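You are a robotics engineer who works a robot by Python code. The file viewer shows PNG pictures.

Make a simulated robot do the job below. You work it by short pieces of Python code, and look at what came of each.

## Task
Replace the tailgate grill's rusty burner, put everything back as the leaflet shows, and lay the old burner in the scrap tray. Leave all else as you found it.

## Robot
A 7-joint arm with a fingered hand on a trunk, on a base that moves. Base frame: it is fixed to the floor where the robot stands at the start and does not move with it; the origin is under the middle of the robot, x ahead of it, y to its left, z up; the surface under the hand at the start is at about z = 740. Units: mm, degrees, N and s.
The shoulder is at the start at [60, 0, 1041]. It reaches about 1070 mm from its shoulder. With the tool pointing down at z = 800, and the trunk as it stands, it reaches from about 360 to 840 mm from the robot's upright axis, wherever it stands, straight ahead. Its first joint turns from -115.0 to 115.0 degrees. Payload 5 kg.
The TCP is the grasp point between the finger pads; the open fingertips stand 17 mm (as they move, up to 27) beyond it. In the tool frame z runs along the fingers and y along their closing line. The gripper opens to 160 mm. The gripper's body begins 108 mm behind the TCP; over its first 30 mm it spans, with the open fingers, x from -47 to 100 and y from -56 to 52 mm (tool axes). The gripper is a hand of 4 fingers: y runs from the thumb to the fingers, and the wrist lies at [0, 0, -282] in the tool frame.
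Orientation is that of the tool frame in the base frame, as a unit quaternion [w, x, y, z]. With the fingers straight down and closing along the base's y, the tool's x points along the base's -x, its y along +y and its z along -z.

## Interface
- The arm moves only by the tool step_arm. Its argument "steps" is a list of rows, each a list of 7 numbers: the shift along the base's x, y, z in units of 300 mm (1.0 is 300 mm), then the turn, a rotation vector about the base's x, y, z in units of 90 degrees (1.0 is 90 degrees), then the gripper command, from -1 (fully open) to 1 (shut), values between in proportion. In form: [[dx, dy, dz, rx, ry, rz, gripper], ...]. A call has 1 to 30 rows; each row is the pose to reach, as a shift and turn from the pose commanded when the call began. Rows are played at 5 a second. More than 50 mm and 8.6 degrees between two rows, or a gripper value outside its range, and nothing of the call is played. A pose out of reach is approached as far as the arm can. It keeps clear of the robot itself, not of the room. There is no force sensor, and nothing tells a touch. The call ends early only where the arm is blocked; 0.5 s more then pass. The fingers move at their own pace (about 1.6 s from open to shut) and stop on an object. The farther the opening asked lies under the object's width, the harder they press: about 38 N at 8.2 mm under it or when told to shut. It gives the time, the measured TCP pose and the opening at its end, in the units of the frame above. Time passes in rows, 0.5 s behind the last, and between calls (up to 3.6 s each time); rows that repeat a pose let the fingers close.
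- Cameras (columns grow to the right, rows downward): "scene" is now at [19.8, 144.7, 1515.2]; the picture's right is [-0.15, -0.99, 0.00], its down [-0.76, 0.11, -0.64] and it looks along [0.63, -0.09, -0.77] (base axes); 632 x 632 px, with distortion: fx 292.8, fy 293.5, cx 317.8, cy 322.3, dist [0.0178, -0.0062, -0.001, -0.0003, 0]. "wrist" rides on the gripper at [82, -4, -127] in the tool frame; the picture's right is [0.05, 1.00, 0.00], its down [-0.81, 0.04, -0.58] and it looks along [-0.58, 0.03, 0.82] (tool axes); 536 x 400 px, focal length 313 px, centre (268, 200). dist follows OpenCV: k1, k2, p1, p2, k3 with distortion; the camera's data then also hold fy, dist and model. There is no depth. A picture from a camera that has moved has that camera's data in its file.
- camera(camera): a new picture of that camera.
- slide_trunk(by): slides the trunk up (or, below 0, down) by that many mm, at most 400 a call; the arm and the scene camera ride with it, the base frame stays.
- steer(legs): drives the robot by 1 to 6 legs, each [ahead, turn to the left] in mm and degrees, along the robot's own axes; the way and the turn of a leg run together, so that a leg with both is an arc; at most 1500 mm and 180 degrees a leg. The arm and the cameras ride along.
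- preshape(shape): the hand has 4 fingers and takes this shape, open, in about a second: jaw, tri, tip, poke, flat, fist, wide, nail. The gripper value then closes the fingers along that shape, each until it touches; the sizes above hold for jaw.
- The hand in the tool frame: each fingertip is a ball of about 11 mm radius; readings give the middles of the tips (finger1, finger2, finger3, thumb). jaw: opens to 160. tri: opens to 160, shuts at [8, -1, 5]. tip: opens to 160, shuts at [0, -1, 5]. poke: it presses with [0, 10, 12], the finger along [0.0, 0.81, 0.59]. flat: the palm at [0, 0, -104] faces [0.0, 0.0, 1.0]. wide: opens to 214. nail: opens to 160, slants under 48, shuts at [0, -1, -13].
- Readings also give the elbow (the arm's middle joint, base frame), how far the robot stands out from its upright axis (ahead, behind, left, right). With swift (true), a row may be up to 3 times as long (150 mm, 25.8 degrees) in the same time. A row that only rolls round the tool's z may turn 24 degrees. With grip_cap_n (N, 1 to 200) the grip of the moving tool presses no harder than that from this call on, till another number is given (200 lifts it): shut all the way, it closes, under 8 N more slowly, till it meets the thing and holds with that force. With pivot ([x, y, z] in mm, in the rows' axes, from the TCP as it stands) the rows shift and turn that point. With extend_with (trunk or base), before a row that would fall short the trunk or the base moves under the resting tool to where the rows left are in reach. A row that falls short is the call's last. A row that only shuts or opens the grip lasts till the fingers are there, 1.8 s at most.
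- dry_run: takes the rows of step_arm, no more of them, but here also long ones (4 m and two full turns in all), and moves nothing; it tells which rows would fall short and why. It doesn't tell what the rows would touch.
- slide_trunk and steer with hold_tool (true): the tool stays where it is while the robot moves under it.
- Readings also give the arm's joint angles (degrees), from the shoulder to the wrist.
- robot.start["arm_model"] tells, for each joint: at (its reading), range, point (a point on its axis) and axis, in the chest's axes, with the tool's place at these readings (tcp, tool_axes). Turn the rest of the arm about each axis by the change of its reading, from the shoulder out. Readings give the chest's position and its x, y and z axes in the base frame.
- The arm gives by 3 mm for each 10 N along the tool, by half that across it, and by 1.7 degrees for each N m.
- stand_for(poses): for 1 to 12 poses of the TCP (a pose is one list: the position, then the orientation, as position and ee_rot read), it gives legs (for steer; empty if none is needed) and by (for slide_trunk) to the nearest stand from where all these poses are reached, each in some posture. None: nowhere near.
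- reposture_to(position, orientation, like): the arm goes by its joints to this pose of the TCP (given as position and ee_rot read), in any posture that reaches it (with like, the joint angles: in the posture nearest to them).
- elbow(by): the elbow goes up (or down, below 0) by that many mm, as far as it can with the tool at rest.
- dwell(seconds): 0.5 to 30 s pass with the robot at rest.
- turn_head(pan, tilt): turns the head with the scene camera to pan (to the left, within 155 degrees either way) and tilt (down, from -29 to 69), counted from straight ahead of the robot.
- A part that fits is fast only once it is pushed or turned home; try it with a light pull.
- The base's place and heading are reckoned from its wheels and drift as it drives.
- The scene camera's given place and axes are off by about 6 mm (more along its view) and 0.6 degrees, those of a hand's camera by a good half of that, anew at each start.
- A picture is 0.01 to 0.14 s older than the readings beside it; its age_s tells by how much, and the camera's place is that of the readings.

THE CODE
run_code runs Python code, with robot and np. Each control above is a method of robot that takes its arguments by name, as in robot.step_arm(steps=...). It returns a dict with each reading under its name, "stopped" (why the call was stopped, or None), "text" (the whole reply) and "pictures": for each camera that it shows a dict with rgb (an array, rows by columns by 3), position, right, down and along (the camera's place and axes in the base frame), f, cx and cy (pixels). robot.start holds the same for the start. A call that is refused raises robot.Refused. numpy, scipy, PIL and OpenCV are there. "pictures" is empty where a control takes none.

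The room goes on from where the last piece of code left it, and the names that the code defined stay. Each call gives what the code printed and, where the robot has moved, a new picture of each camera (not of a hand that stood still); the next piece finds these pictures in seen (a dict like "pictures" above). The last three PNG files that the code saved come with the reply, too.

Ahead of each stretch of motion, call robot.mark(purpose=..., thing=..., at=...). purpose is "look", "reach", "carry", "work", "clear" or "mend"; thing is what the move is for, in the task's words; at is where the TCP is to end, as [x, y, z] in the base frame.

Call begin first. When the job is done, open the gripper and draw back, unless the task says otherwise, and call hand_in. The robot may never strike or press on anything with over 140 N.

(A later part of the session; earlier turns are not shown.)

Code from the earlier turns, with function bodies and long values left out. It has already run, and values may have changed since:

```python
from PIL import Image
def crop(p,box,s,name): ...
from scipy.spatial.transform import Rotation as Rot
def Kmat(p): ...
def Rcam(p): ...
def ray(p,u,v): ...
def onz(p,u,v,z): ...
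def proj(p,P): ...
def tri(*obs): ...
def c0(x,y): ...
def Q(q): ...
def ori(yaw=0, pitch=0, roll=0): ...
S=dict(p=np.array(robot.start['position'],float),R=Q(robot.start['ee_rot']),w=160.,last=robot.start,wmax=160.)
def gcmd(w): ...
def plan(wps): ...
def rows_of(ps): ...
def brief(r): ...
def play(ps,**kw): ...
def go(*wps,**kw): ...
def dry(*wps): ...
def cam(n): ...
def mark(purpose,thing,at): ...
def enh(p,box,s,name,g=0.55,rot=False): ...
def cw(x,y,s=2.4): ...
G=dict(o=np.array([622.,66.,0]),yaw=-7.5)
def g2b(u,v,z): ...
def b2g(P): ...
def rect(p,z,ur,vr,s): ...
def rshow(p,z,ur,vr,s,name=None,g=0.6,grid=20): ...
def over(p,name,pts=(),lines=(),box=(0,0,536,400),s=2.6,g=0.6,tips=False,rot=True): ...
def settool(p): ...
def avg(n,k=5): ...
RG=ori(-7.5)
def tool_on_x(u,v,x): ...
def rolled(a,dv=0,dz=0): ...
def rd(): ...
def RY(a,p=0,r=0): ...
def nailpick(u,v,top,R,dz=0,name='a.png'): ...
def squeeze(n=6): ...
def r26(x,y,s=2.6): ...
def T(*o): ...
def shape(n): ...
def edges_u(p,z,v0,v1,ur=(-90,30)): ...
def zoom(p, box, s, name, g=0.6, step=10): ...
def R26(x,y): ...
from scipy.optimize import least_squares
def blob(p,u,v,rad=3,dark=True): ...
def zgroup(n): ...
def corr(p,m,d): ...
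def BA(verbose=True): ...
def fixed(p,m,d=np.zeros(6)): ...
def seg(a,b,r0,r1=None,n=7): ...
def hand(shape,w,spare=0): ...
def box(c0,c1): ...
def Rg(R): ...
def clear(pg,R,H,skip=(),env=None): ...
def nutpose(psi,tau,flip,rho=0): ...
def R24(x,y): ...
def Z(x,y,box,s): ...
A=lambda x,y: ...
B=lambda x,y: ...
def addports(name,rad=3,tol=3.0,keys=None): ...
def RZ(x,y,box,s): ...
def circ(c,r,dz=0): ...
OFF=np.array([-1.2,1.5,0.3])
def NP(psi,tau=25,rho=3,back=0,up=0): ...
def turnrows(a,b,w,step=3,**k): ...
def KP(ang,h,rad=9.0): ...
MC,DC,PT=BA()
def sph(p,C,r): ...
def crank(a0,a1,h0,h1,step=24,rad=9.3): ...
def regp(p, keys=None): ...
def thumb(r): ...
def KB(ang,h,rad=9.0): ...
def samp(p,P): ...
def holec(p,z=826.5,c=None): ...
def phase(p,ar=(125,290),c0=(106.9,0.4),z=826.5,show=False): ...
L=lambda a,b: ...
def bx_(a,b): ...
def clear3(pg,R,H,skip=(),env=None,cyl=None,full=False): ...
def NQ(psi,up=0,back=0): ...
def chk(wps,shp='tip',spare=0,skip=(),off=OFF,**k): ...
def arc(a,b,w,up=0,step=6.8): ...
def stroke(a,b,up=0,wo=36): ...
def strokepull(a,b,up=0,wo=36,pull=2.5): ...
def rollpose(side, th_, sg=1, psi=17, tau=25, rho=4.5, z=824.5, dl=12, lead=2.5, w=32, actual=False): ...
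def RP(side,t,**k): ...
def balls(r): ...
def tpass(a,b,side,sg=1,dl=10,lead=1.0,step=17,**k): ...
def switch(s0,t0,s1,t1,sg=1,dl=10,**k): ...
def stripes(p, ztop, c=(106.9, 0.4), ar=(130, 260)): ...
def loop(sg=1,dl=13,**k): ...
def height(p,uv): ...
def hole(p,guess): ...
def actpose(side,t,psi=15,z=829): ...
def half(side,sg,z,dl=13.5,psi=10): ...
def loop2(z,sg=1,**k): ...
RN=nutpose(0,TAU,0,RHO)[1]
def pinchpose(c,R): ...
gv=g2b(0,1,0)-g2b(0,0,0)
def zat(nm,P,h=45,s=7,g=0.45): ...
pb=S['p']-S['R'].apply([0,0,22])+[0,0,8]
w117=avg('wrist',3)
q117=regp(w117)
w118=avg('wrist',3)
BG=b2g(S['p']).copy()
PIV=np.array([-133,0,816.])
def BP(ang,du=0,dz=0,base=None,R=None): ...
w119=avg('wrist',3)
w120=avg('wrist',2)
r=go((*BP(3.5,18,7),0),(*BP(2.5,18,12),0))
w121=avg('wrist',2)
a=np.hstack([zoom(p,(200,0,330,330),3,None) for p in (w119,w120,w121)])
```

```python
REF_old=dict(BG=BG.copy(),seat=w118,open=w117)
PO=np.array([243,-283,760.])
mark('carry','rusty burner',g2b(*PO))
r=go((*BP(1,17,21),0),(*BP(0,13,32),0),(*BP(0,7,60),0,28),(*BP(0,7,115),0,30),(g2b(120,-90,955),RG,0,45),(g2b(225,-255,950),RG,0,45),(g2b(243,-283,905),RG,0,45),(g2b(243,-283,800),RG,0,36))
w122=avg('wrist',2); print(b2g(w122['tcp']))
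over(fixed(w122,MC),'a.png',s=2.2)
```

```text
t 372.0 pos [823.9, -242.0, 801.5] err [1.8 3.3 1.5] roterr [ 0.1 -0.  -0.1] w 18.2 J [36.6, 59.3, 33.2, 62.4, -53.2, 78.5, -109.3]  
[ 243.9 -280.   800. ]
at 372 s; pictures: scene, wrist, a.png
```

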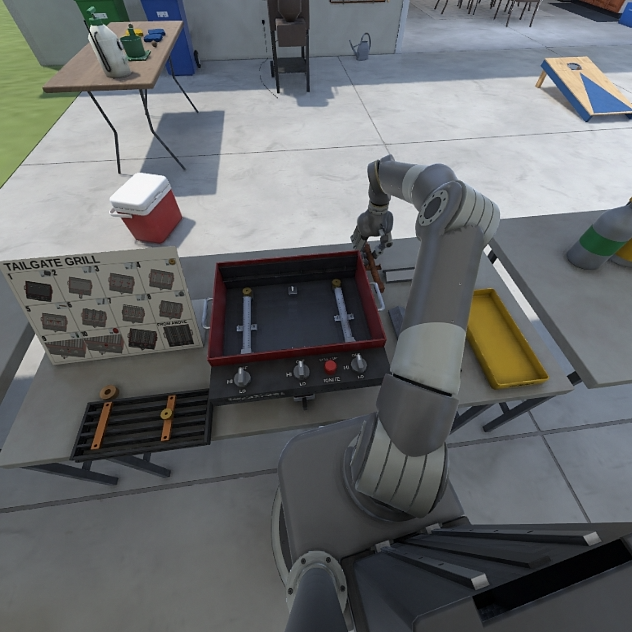

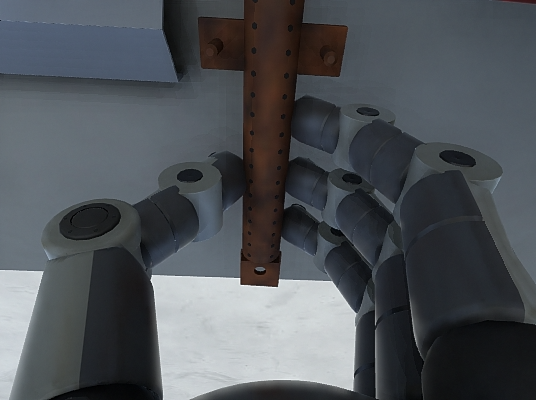

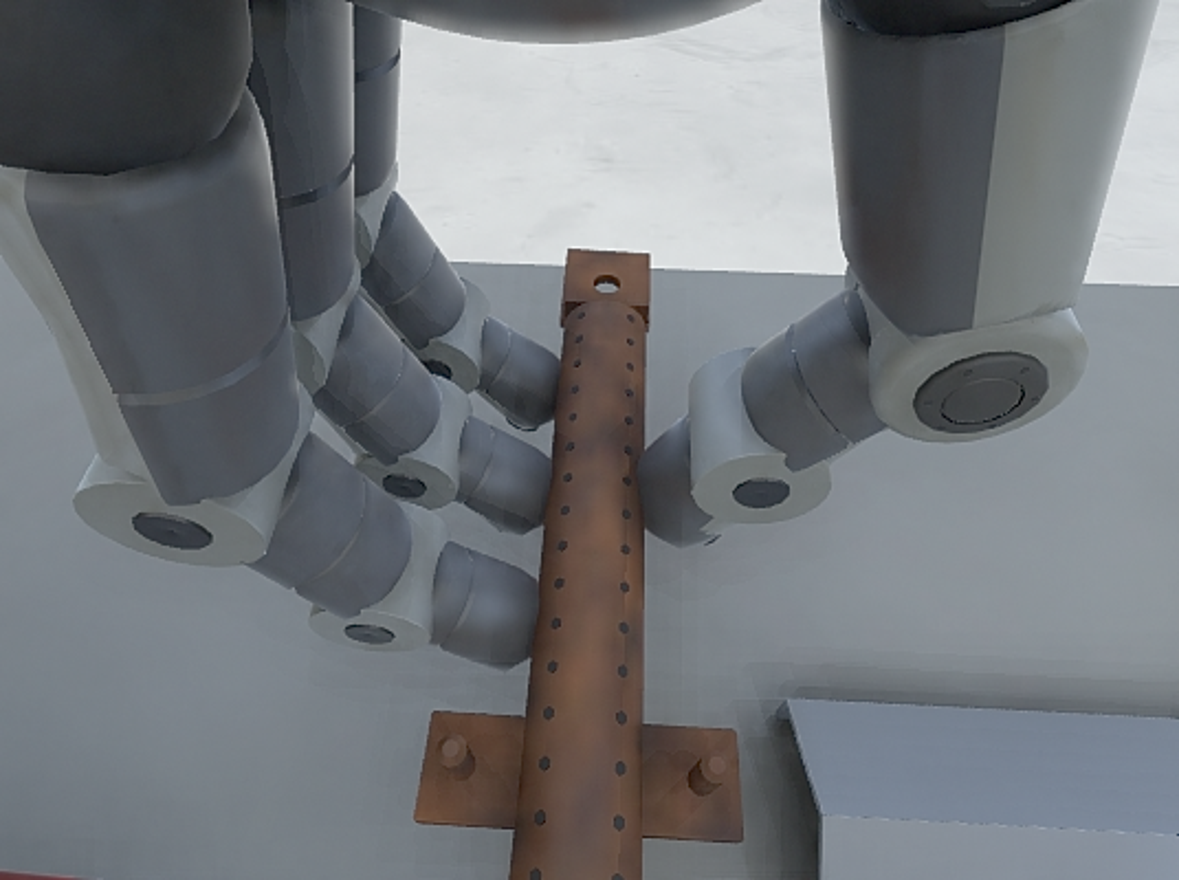

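```python
r=go((g2b(243,-281,772),RG,0,28),(g2b(243,-281,762),RG,0),(g2b(243,-281,757.5),RG,0)); print(r['fingertips'])
w123=avg('wrist',2)
PARKB=dict(cmd=(S['p'].copy(),S['R']),pic=w123)
mark('clear','rusty burner',g2b(243,-281,930))
r=go((None,None,44)); print(r['fingertips'])
w124=avg('wrist',2); print(b2g(w124['tcp']))
a=np.hstack([zoom(p,(150,0,390,330),2.6,None) for p in (w123,w124)]); Image.fromarray(a).rotate(180).save('a.png')
```

```text
t 373.2 pos [822.6, -239.9, 759.3] err [0.3 3.4 1.8] roterr [ 0.1 -0.   0. ] w 18.2 J [36.4, 62.3, 32.4, 63.4, -52.9, 73.8, -106.9]  
[[29.9, 17.4, 6.2], [-0.7, 16.5, 6.6], [-30.5, 17.4, 5.2], [-0.1, -22.5, 2.8]]
t 374.7 pos [822.5, -240.3, 759.4] err [0.2 3.  1.9] roterr [ 0.2  0.1 -0.1] w 48.2 J [36.4, 62.4, 32.4, 63.1, -52.9, 74.1, -107.1]  
[[30.2, 33.9, 5.7], [-1.1, 33.9, 5.8], [-29.7, 37.5, 6.5], [-0.3, -35.4, 4.1]]
[ 243.6 -279.8  758. ]
at 375 s; pictures: scene, wrist, a.png
```

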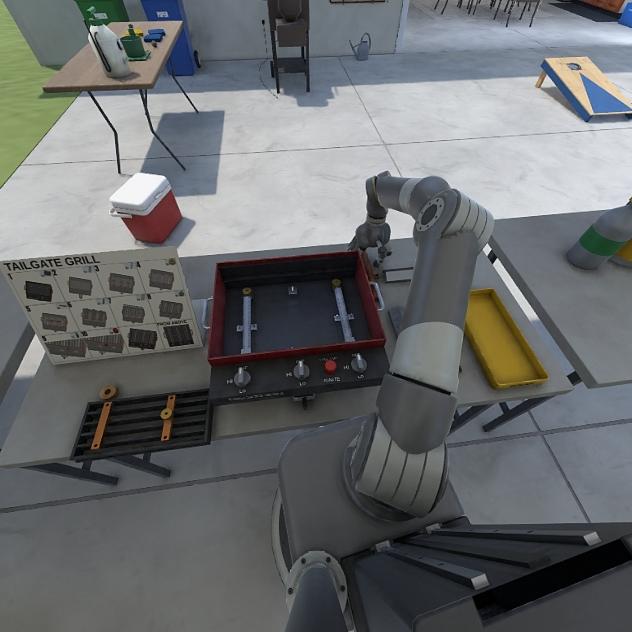

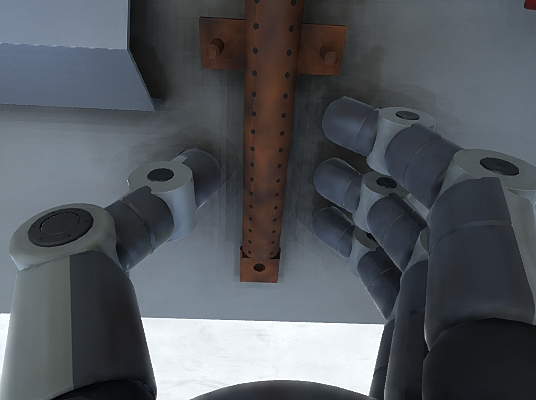

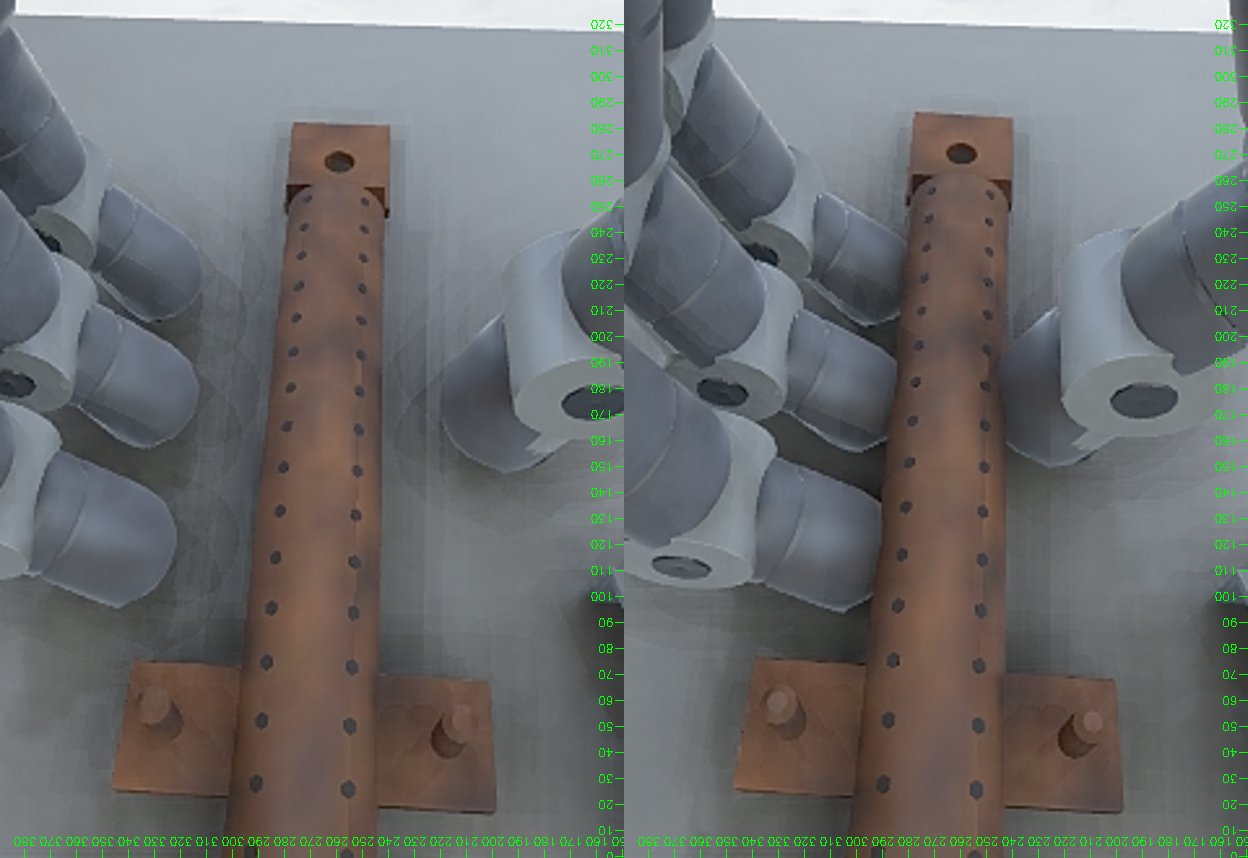

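```python
R90=RY(90,0,8)
dry((g2b(243,-281,935),RG),(g2b(245,-80,955),RY(45,0,4)),(g2b(240,120,930),R90),(g2b(230,149,760),R90))
mark('reach','new burner',g2b(230,149,760))
r=go((g2b(243,-281,790),RG,44,16),(g2b(246,-278,915),RG,46,42),(g2b(250,-200,955),RY(16,0,1),46,42),(g2b(250,40,955),RY(72,0,6),46,40),(g2b(245,100,935),R90,46,30))
w125=avg('wrist',3); print(b2g(w125['tcp']))
over(fixed(w125,MC),'a.png',s=2.4)
```

```text
would fall short: row 3, 4 (row 3: joint 7 at its end (1 is at the shoulder); short by 75.0 mm and 17.0 degrees; another posture of the arm reaches the last pose; with extend_with the robot looks for a place from which the rows are in reach)
fingertips at the last pose, as now bent (base frame): [[828.0, 162.0, 758.0], [832.0, 191.0, 758.0], [832.0, 221.0, 759.0], [900.0, 182.0, 751.0]]
t 378.9 pos [869.2, 70.0, 955.7] err [ -4.9 -64.2  20.7] roterr [ -0.7  -2.1 -19.8] w 45.1 J [13.3, 64.3, 59.9, 39.5, -87.4, 119.0, -172.5]  
[248.1  35.6 953.9]
at 379 s; pictures: scene, wrist, a.png
```

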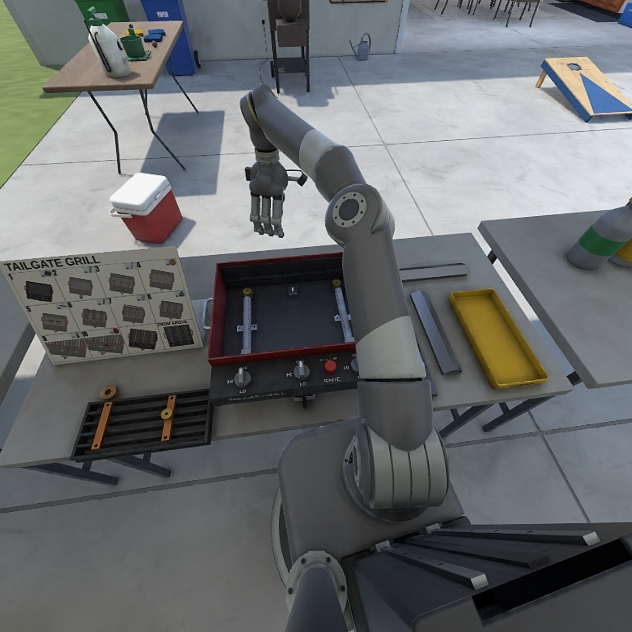

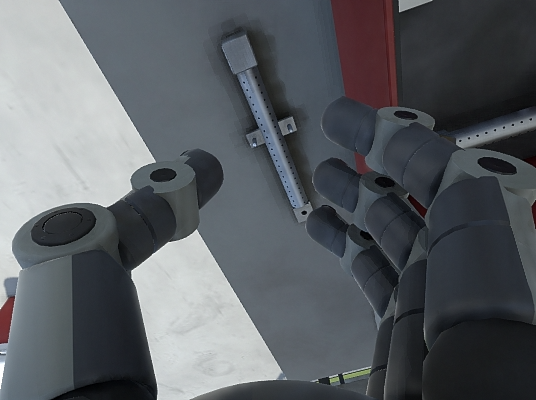

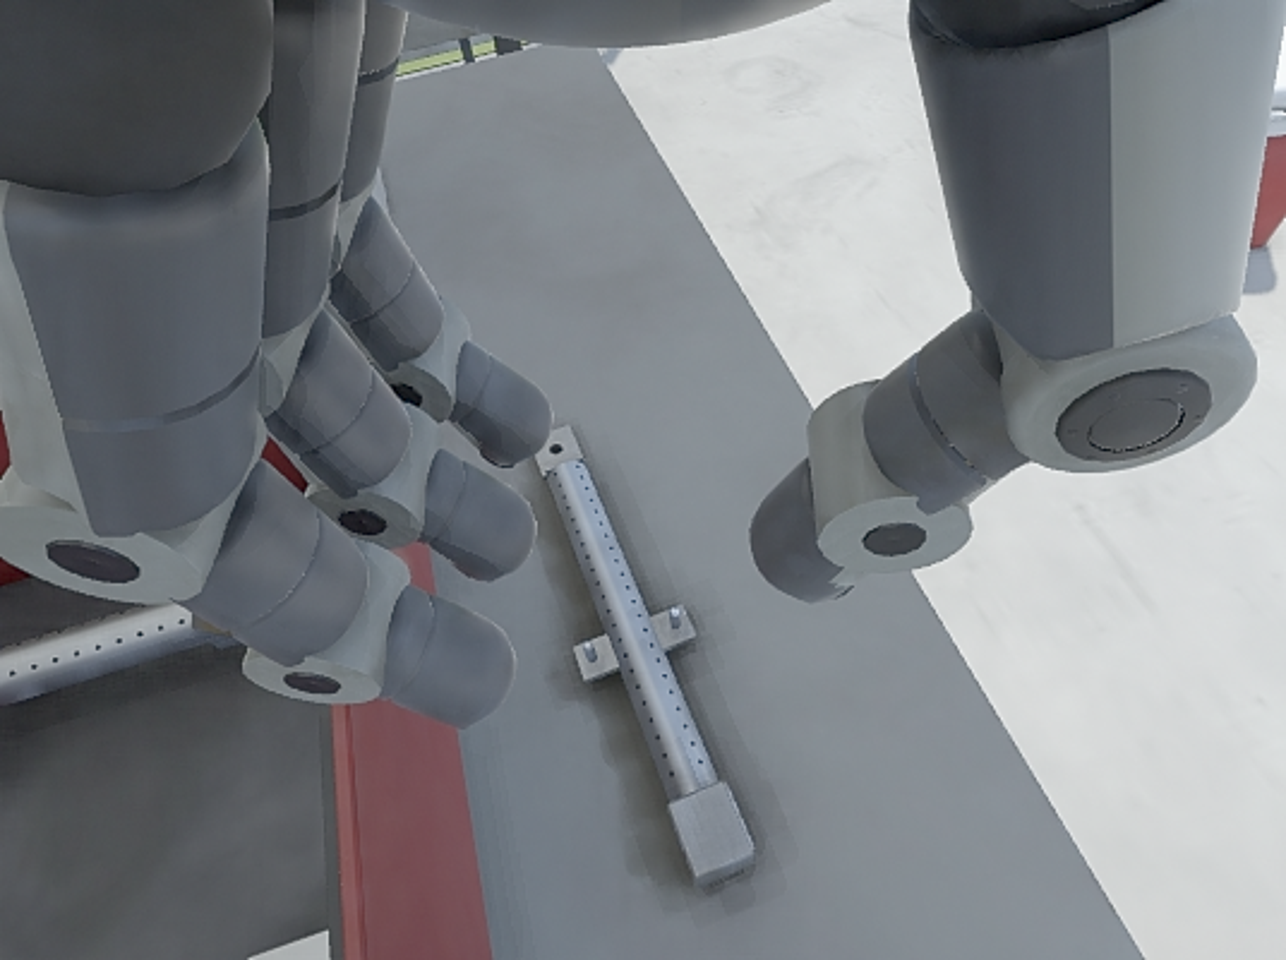

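```python
print(S['last']['text'])
q125=fixed(w125,MC)
rshow(q125,762,(140,330),(-40,280),4,'a.png',grid=20)
zoom(w125,(205,20,335,235),5,'b.png')
print(robot.start['arm_model'])
```

```text
t: 378.9
position: [869.2, 70.0, 955.7]
ee_rot: [-0.027, -0.52, 0.853, 0.043]
gripper_width: 45.1
shape: jaw
fingertips: [[28.9, 32.5, 5.6], [-0.1, 32.7, 6.1], [-30.2, 32.5, 6.1], [-0.3, -35.4, 4.1]]
joint angles: [13.3, 64.3, 59.9, 39.5, -87.4, 119.0, -172.5]
elbow: [514.9, -46.9, 1189.4]
out of reach, approached as far as the arm can: row 17 (row 17: joint 7 at its end (1 is at the shoulder); short by 7.0 mm and 2.0 degrees)
joints allow a turn about the tool's z of: [340.0, 0.0]
trunk travel left (down, up): [-650.0, 340.0]
robot x, y, heading: [99.8, 0.4, 0.0]
stands out: [856.0, 302.0, 345.0, 345.0]
chest position: [100.1, -0.3, 1041.9]
chest axes: [[1.0, -0.0002, -0.0002], [0.0002, 1.0, 0.0001], [0.0002, -0.0001, 1.0]]
head pan, tilt: [-15.0, 55.0]
{'at': [33.41, 10.85, -0.27, 99.62, -23.51, 82.34, -147.34], 'range': [[-112.0, 112.0], [-18.0, 155.0], [-147.0, 147.0], [2.0, 147.0], [-164.0, 164.0], [-164.0, 164.0], [-172.0, 172.0]], 'point': [[60.0, 0.0, -99.9], [60.0, 0.0, 0.1], [78.2, -12.0, 114.1], [153.1, -61.6, 372.6], [262.6, -134.6, 365.6], [471.0, -273.5, 272.1], [471.1, -273.5, 202.1]], 'axis': [[0.0, 0.0, -1.0], [0.5506, 0.8348, 0.0], [0.1571, -0.1036, 0.9821], [0.5545, 0.8322, -0.0009], [0.7795, -0.5197, -0.3498], [0.7294, 0.4676, -0.4993], [0.0008, 0.0006, -1.0]], 'slides': [False, False, False, False, False, False, False], 'tcp': [471.2, -273.4, -9.6], 'tool_axes': [[-1.0, 0.0001, -0.0008], [0.0001, 1.0, 0.0006], [0.0008, 0.0006, -1.0]]}
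at 379 s; pictures: a.png, b.png
```

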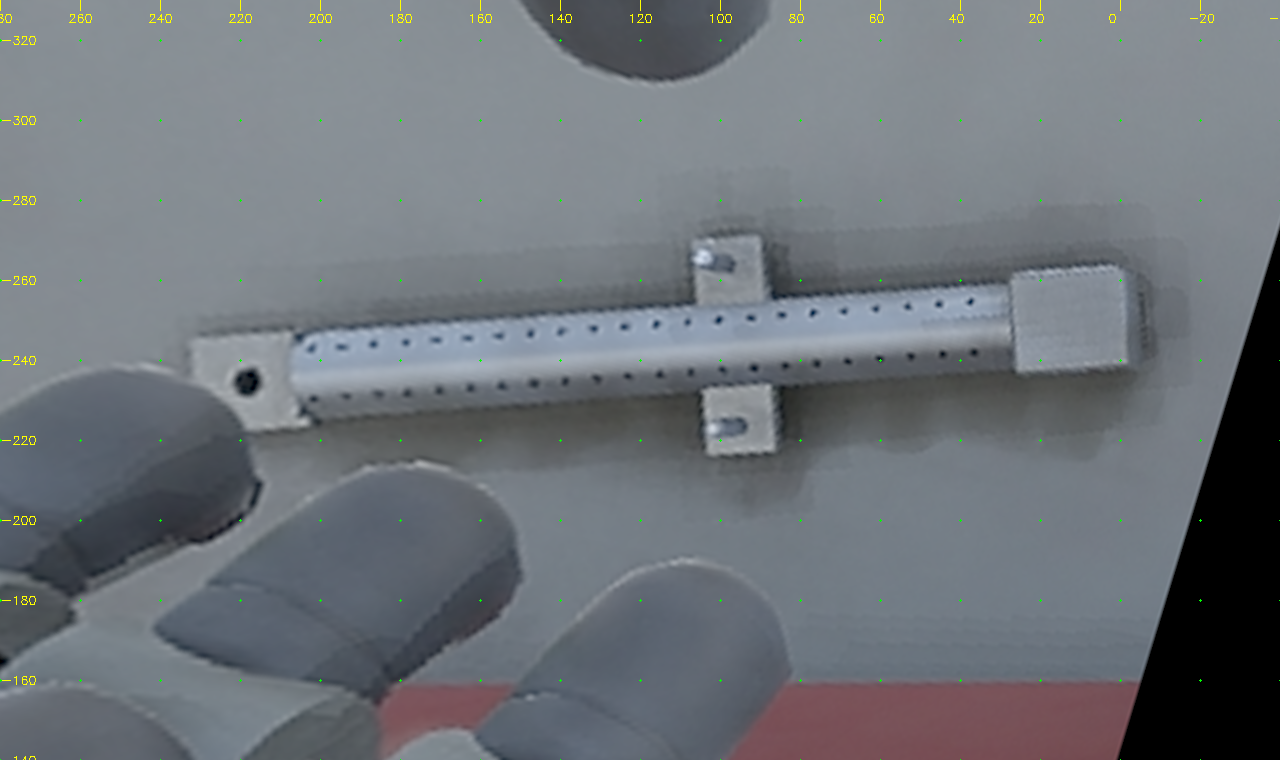

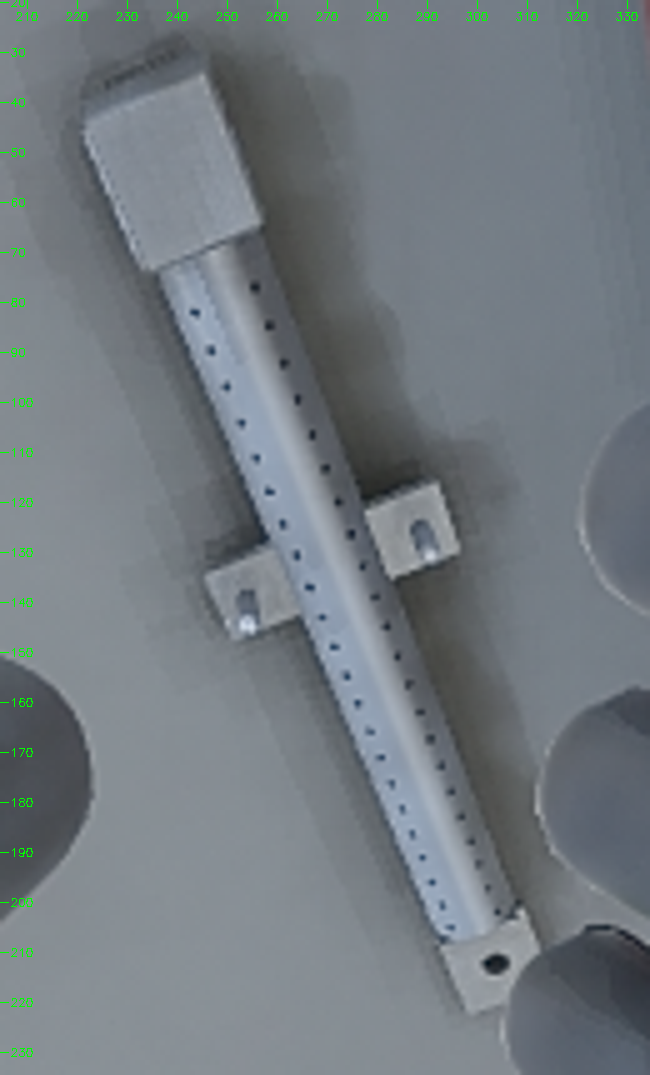

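```python
AM=robot.start['arm_model']; JAT=np.array(AM['at']); JP=np.array(AM['point']); JA=np.array(AM['axis']); JA/=np.linalg.norm(JA,axis=1)[:,None]; JR=np.array(AM['range'])
CH=np.array([100.1,0,1041.1])
def FK(J):
    p=np.array(AM['tcp'],float); R=Rot.from_matrix(np.array(AM['tool_axes']).T); e=JP[3].copy()
    for i in range(6,-1,-1):
        Ri=Rot.from_rotvec(JA[i]*np.radians(J[i]-JAT[i])); p=JP[i]+Ri.apply(p-JP[i]); R=Ri*R
        if i<3: e=JP[i]+Ri.apply(e-JP[i])
    return p+CH,R,e+CH
J0=np.array(S['last']['joint angles']); print(FK(J0)[0],S['last']['position'],FK(J0)[2])
def IK(p,R,J,j3):
    def f(x):
        P,Rr,_=FK(x); return np.r_[P-p,np.degrees((Rr*R.inv()).as_rotvec())*5,(x[2]-j3)]
    s=least_squares(f,J); return s.x.round(1),round(s.cost,2),FK(s.x)[2].round(0)
for nm,p_,R_ in (('grasp',g2b(240,157,760),RY(94,0,8)),('above',g2b(245,150,935),RY(94,0,8)),('here',np.array(S['last']['position']),Q(S['last']['ee_rot']))):
    J=J0.copy(); print(nm)
    for j3 in (60,40,20,0,-20,-40,-60):
        J,c,e=IK(p_,R_,J,j3); print(J,c,e)
```

```text
[869.1  69.9 954. ] [869.2, 70.0, 955.7] [ 515.6  -48.8 1191.1]
grasp
[  -3.3   83.9   60.    24.7  -92.1  110.5 -187.9] 0.0 [ 544.   56. 1063.]
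[  -6.1   80.6   40.    24.7  -70.3  106.2 -188.6] 0.0 [ 542.   66. 1075.]
[  -9.8   78.4   20.    24.7  -49.5  103.6 -191.1] 0.0 [ 539.   79. 1082.]
[ -14.    77.7   -0.    24.7  -29.7  102.9 -194.9] 0.0 [ 535.   94. 1085.]
[ -18.3   78.4  -20.    24.7  -10.8  104.1 -199.5] 0.0 [ 531.  108. 1082.]
[ -22.    80.6  -40.    24.7    7.3  107.1 -204.5] 0.0 [ 528.  121. 1075.]
[ -24.8   83.9  -60.    24.7   24.6  111.7 -209.5] 0.0 [ 526.  131. 1063.]
above
[  -8.2   74.4   60.    11.6 -104.2  133.6 -206.8] 67.77 [ 529.   88. 1126.]
[  -9.6   72.8   40.    11.6  -83.3  131.1 -206.6] 67.77 [ 529.   88. 1126.]
[ -11.4   71.8   20.    11.6  -63.3  129.7 -207.5] 67.77 [ 529.   88. 1126.]
[ -13.4   71.5    0.    11.6  -44.1  129.3 -209.2] 67.77 [ 529.   88. 1126.]
[ -15.5   71.8  -20.    11.6  -25.7  130.  -211.6] 67.77 [ 529.   88. 1126.]
[ -17.3   72.8  -40.    11.6   -7.7  131.7 -214.4] 67.77 [ 529.   88. 1126.]
[ -18.6   74.4  -60.    11.6    9.8  134.3 -217.5] 67.77 [ 529.   88. 1126.]
here
[  12.9   64.5   60.    38.6  -88.1  119.9 -173.4] 0.0 [ 516.  -47. 1190.]
[   8.4   59.7   40.    38.6  -67.5  114.2 -175.1] 0.0 [ 509.  -26. 1210.]
[   2.3   56.7   20.    38.6  -49.3  111.1 -178.9] 0.0 [ 504.   -0. 1222.]
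[  -4.5   55.7    0.    38.6  -32.7  110.4 -184.1] 0.0 [ 501.   27. 1226.]
[ -11.2   56.7  -20.    38.6  -17.4  111.9 -190.4] 0.0 [ 500.   54. 1222.]
[ -17.3   59.7  -40.    38.6   -2.9  115.8 -197.7] 0.0 [ 501.   79. 1210.]
[ -21.8   64.5  -60.    38.6   10.8  122.4 -205.8] 0.0 [ 505.  101. 1190.]
at 379 s; pictures: none, as the robot has not moved
```

```python
S['p']=np.array(S['last']['position'])-[0.5,2.5,1.0]; S['R']=Q(S['last']['ee_rot'])
RB0=RY(-86,0,0); RB1=RY(-86,0,-4.5)
d=robot.dry_run(steps=rows_of([(g2b(247,100,950),RY(-8),46),(g2b(248,165,935),RB0,40),(g2b(246,167,860),RY(-86,0,-3),36),(g2b(242,167,760),RB1,36)])); print(d['text'])
if 'every row is in reach' in d['text']:
    r=go((g2b(248,105,950),RY(-8),44,45,13.5),(g2b(250,165,925),RB0,40,45,13.5),swift=True)
    w126=avg('wrist',3); print(b2g(w126['tcp']))
    q126=fixed(w126,MC); over(q126,'a.png',s=2.4); rshow(q126,762,(140,330),(-40,280),4,'b.png',grid=20)
```

```text
every row is in reach
fingertips at the last pose, as now bent (base frame): [[915.0, 231.0, 751.0], [914.0, 201.0, 751.0], [912.0, 171.0, 751.0], [846.0, 205.0, 759.0]]
t 381.9 pos [891.3, 199.5, 925.2] err [3.8 1.5 0.2] roterr [-0.2  0.3 -0.1] w 41.2 J [-3.6, 69.8, 57.5, 27.3, -91.3, 116.2, -8.9]  
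[252.6 166.8 924.6]
at 382 s; pictures: scene, wrist, a.png, b.png
```

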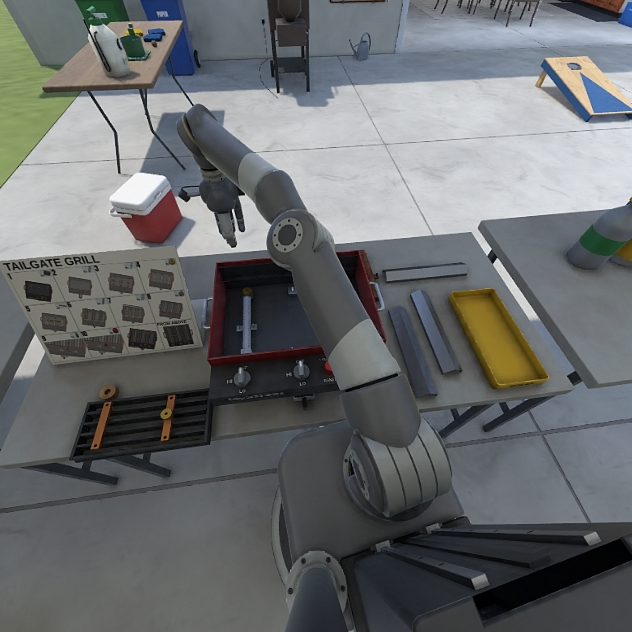

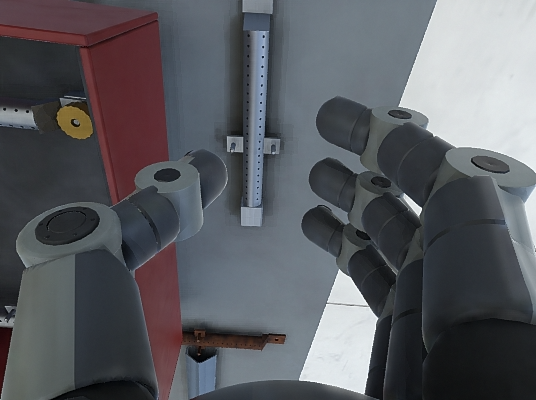

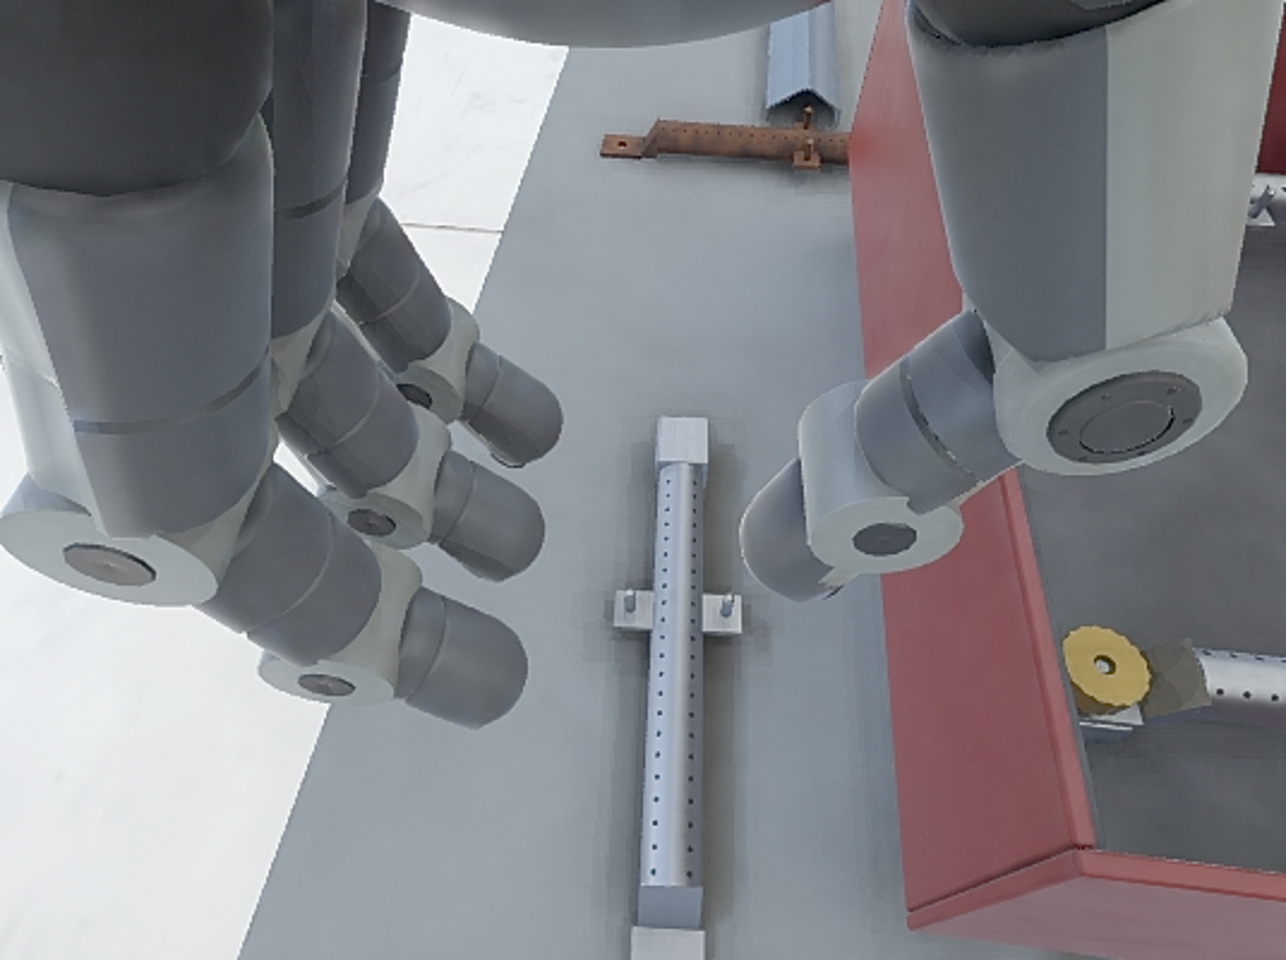

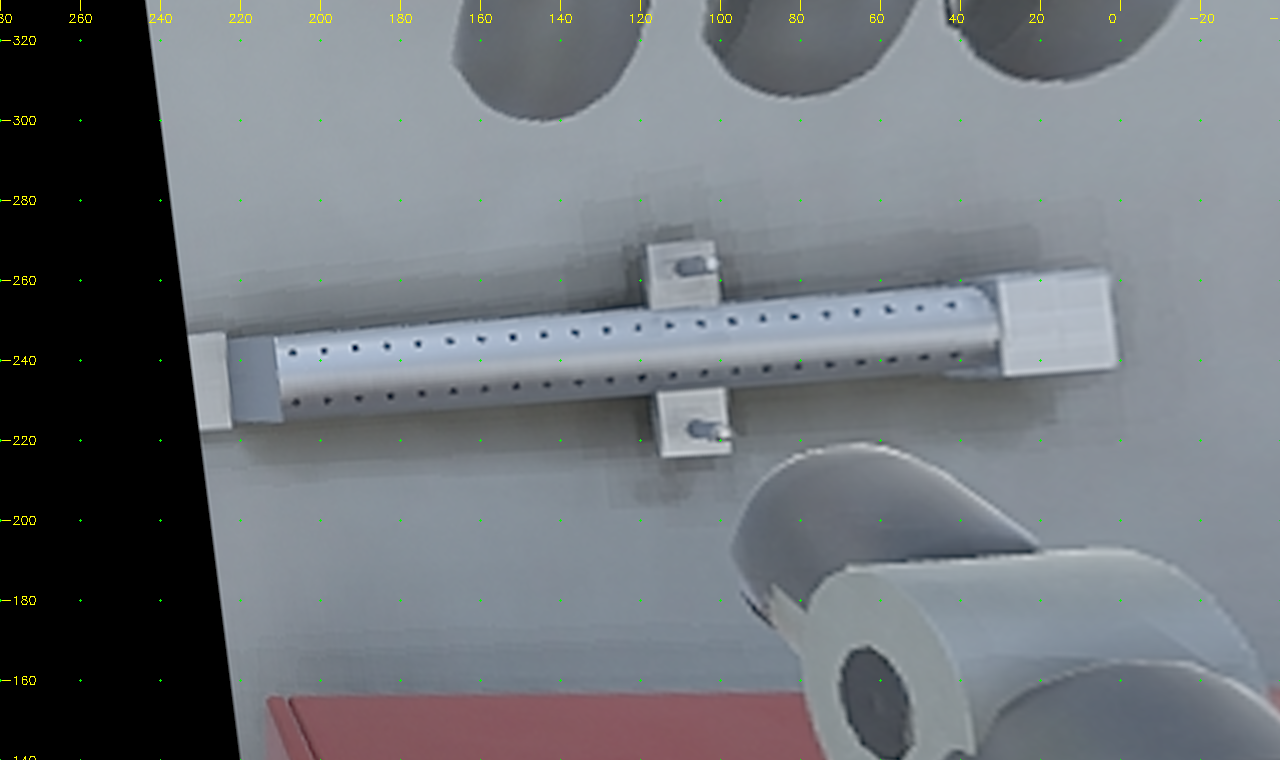

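```python
BM=np.array([(75.2-7.887*k-40,s*6.5,9.1) for k in range(22) for s in (1,-1)])   # burner frame: origin on the tube axis at seat u=40
def bpose(x): return np.array(x[:3]),Rot.from_euler('ZYX',x[3:],degrees=True)
def bpts(x,M=BM):
    c,R=bpose(x); P=c+R.apply(M); return g2b(P[:,0],P[:,1],P[:,2])
def bobs(p,x,tol=3,rad=2):
    q=fixed(p,MC); uv=proj(q,bpts(x)); o=[]
    for i,c in enumerate(uv):
        if 6<c[0]<530 and 5<c[1]<395:
            b=blob(p,*c,rad)
            if b and np.isfinite(b[0]) and np.hypot(b[0]-c[0],b[1]-c[1])<tol: o.append((i,*b))
    return q,np.array(o)
def bfit(ps,x0,prior=(5,5,5,3,2,2),tol=3,rad=2,it=3):
    x=np.array(x0,float)
    for k in range(it):
        O=[bobs(p,x,tol if k==0 else min(tol,1.5),rad) for p in ps]
        f=lambda y: np.concatenate([((proj(q,bpts(y,BM[o[:,0].astype(int)]))-o[:,1:])/0.3).ravel() for q,o in O if len(o)]+[(y-np.array(x0))/prior])
        s=least_squares(f,x,loss='soft_l1'); x=s.x
    sd=np.sqrt(np.diag(np.linalg.pinv(s.jac.T@s.jac)))
    print('n',[len(o) for q,o in O],'x',x.round(2),'sd',sd.round(2),'cost',round(s.cost,1)); return x
xs=bfit([w117],[40,0,822.3,0,0,0],rad=3,tol=4); xs2=bfit([w118],[40,0,822.3,0,0,0],rad=3,tol=4)
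x1=bfit([w125],[239.2,167,753,94,0,0]); x2=bfit([w126],[238.3,171.5,753,94,0,0])
for zz in (785,): print('wall',b2g(onz(q126,157,12,zz)),b2g(onz(q126,170,190,zz)),'rim',b2g(onz(q126,86,46,900)),b2g(onz(q126,112,190,900)))
print('corner',T((q126,157.5,13.5),(q125,350,150)))
```

```text
n [29] x [ 40.3  -0.8 822.6   0.1  -0.7  -0.7] sd [0.2 0.1 0.2 0.1 0.3 0.6] cost 28.0
n [1] x [ 39.9   0.1 822.3  -0.   -0.   -0. ] sd [1.7 2.4 4.8 2.6 2.  2. ] cost 0.0
n [42] x [238.9 167.7 751.8  94.1  -0.3  -0.1] sd [0.2 0.6 0.8 0.1 0.5 1. ] cost 8.5
n [44] x [238.1 171.1 751.7  94.1   0.1  -0.1] sd [0.2 0.3 1.  0.1 0.3 1. ] cost 12.5
wall [162.8 216.2 785. ] [163.4  57.9 785. ] rim [165.3 212.5 900. ] [164.2 135.2 900. ]
corner (array([136.7, 201.8, 676.2]), [6.2, 6.2])
at 382 s; pictures: none, as the robot has not moved
```

```python
E=np.array([3.0,1.8,0.2])
def GC(u,v,z): return g2b(*(np.array([u,v,z])-E))
r=go((GC(252,170,850),RY(-85.9,0,-2),40,38),(GC(246,170,790),RY(-85.9,0,-4),39,30))
w127=avg('wrist',3); print(b2g(w127['tcp']),r['fingertips'])
x3=bfit([w127],[238.4,170,752,94.1,0,0],rad=3,tol=4)
over(fixed(w127,MC),'a.png',s=2.4,tips=True)
```

```text
t 383.3 pos [883.1, 202.8, 789.4] err [ 2.1  0.7 -0.4] roterr [0.1 0.4 0.2] w 40.7 J [-1.9, 78.8, 56.6, 31.7, -86.4, 105.1, -2.0]  
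[245.3 169.2 788.7] [[29.5, 30.4, 5.6], [0.6, 29.3, 5.7], [-30.1, 30.7, 5.1], [0.1, -31.5, 4.3]]
n [44] x [238.2 170.4 750.5  94.1   0.1  -0.3] sd [0.1 0.3 0.5 0.1 0.2 0.5] cost 23.5
at 383 s; pictures: scene, wrist, a.png
```

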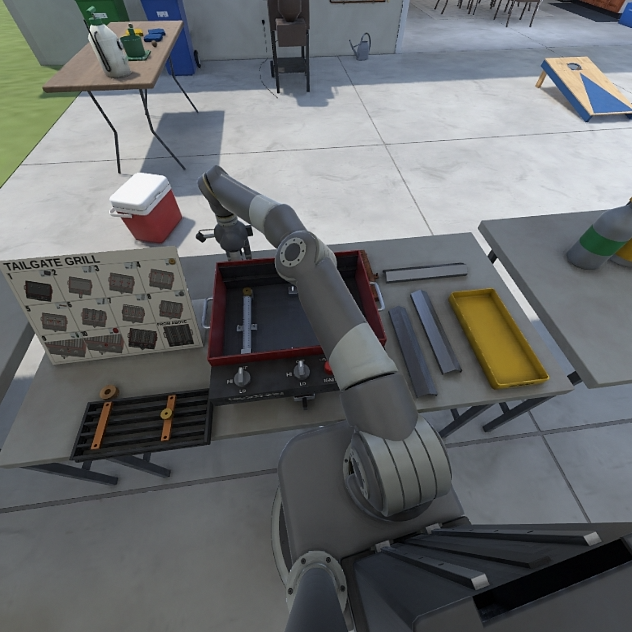

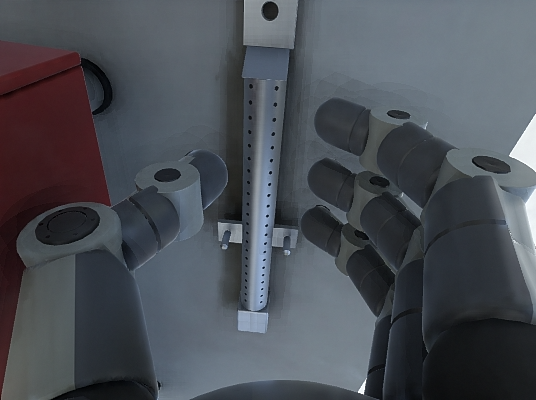

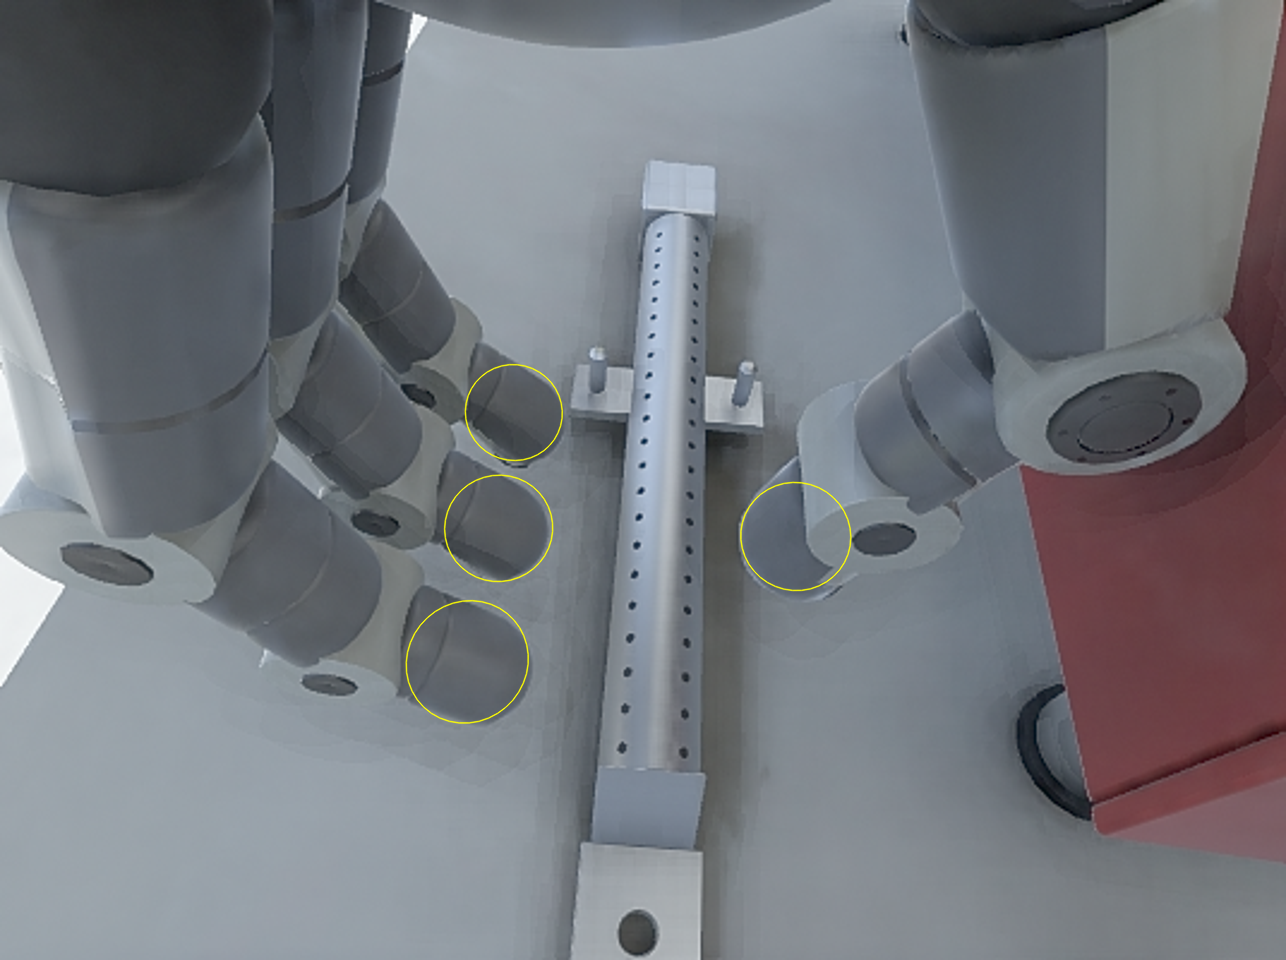

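```python
E=np.array([2.3,1.0,-0.5])
r=go((GC(244,171.5,768),RY(-85.9,0,-4),39,22),(GC(244.5,171.5,760),RY(-85.9,0,-3),36),(GC(246.5,171.7,757),RY(-85.9,0,0),28)); print(r['fingertips'])
w128=avg('wrist',2); print(b2g(w128['tcp']))
r=go((None,None,0),grip_cap_n=200); print(r['fingertips'])
w129=avg('wrist',3); print(b2g(w129['tcp']))
x4=bfit([w129],[246,171,751.5,94.1,0,0],rad=3,tol=4)
over(fixed(w129,MC),'a.png',s=2.4,tips=True)
```

```text
t 384.3 pos [883.7, 207.1, 756.8] err [ 1.2  2.7 -0.7] roterr [-0.1  0.2  0.1] w 30.4 J [3.2, 79.7, 62.0, 43.3, -90.7, 95.2, 9.4]  
[[29.3, 22.6, 4.8], [0.2, 22.6, 5.1], [-30.2, 23.6, 5.1], [0.0, -21.8, 2.3]]
[246.3 172.5 757.8]
t 384.9 pos [883.7, 207.1, 759.1] err [1.2 2.7 1.6] roterr [0.  0.3 0.1] w 24.6 J [3.1, 79.7, 62.0, 43.1, -90.6, 95.3, 9.3]  
[[30.5, 20.6, 4.9], [-0.6, 19.6, 5.8], [-29.7, 20.1, 5.2], [-0.3, -17.8, 0.8]]
[245.4 173.1 759.2]
n [43] x [246.7 171.2 751.8  92.6   0.1   2.4] sd [0.1 0.3 0.4 0.1 0.1 0.4] cost 25.8
at 385 s; pictures: scene, wrist, a.png
```

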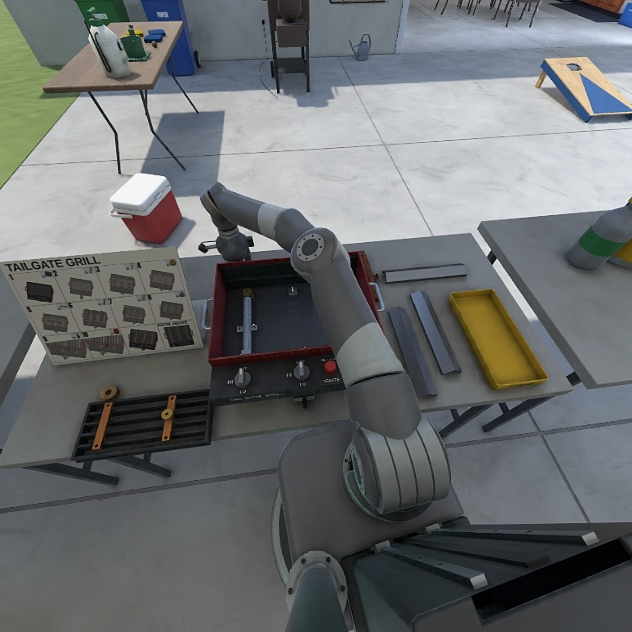

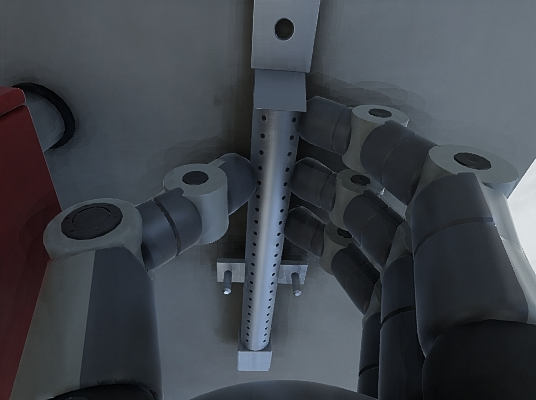

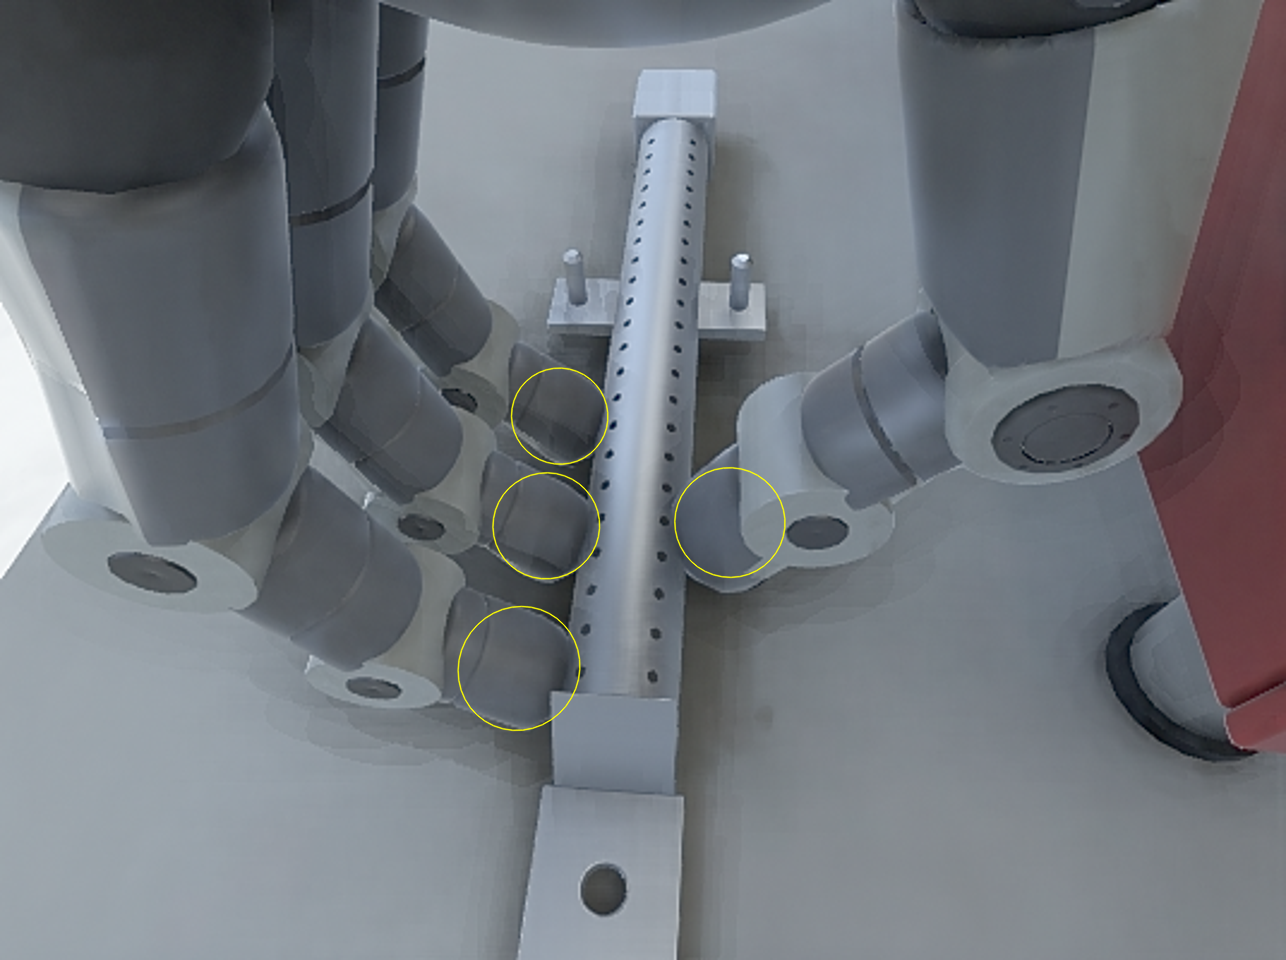

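```python
def inhand(p,x):
    c,R=bpose(x); Rt=Rg(p['R']); return Rt.inv().apply(c-b2g(p['tcp'])),Rt.inv()*R
def frominhand(p,ih):
    Rt=Rg(p['R']); return np.r_[b2g(p['tcp'])+Rt.apply(ih[0]),(Rt*ih[1]).as_euler('ZYX',degrees=True)]
ih=inhand(w129,x4); print(ih[0].round(2),ih[1].as_euler('ZYX',degrees=True).round(2))
mark('carry','new burner',g2b(55,0.4,846))
p_=S['p'].copy()
r=go((p_+[0,0,4],None,0),(p_+[0,0,10],None,0),(p_+[2,0,20],None,0)); print(r['fingertips'])
w130=avg('wrist',3); x5=bfit([w130],frominhand(w130,ih),rad=3,tol=5); ih=inhand(w130,x5); print(ih[0].round(2),ih[1].as_euler('ZYX',degrees=True).round(2))
a=np.hstack([zoom(p,(190,0,360,400),2.6,None) for p in (w129,w130)]); Image.fromarray(a).save('a.png')
```

```text
[-2.   1.2  7.4] [   1.8   -0.2 -177.9]
t 385.9 pos [885.9, 206.5, 778.2] err [1.4 2.1 0.7] roterr [0.2 0.3 0.2] w 24.1 J [3.0, 78.1, 61.6, 42.6, -89.8, 96.9, 7.9]  
[[30.5, 20.6, 4.9], [-0.6, 19.6, 5.8], [-29.7, 20.1, 5.2], [-0.3, -17.8, 0.8]]
n [33] x [248.1 169.1 768.9  93.1  -0.1   3.9] sd [0.1 0.3 0.5 0.1 0.2 0.6] cost 30.0
[-3.2  1.1  9.7] [   1.3   -0.2 -176.5]
at 386 s; pictures: scene, wrist, a.png
```

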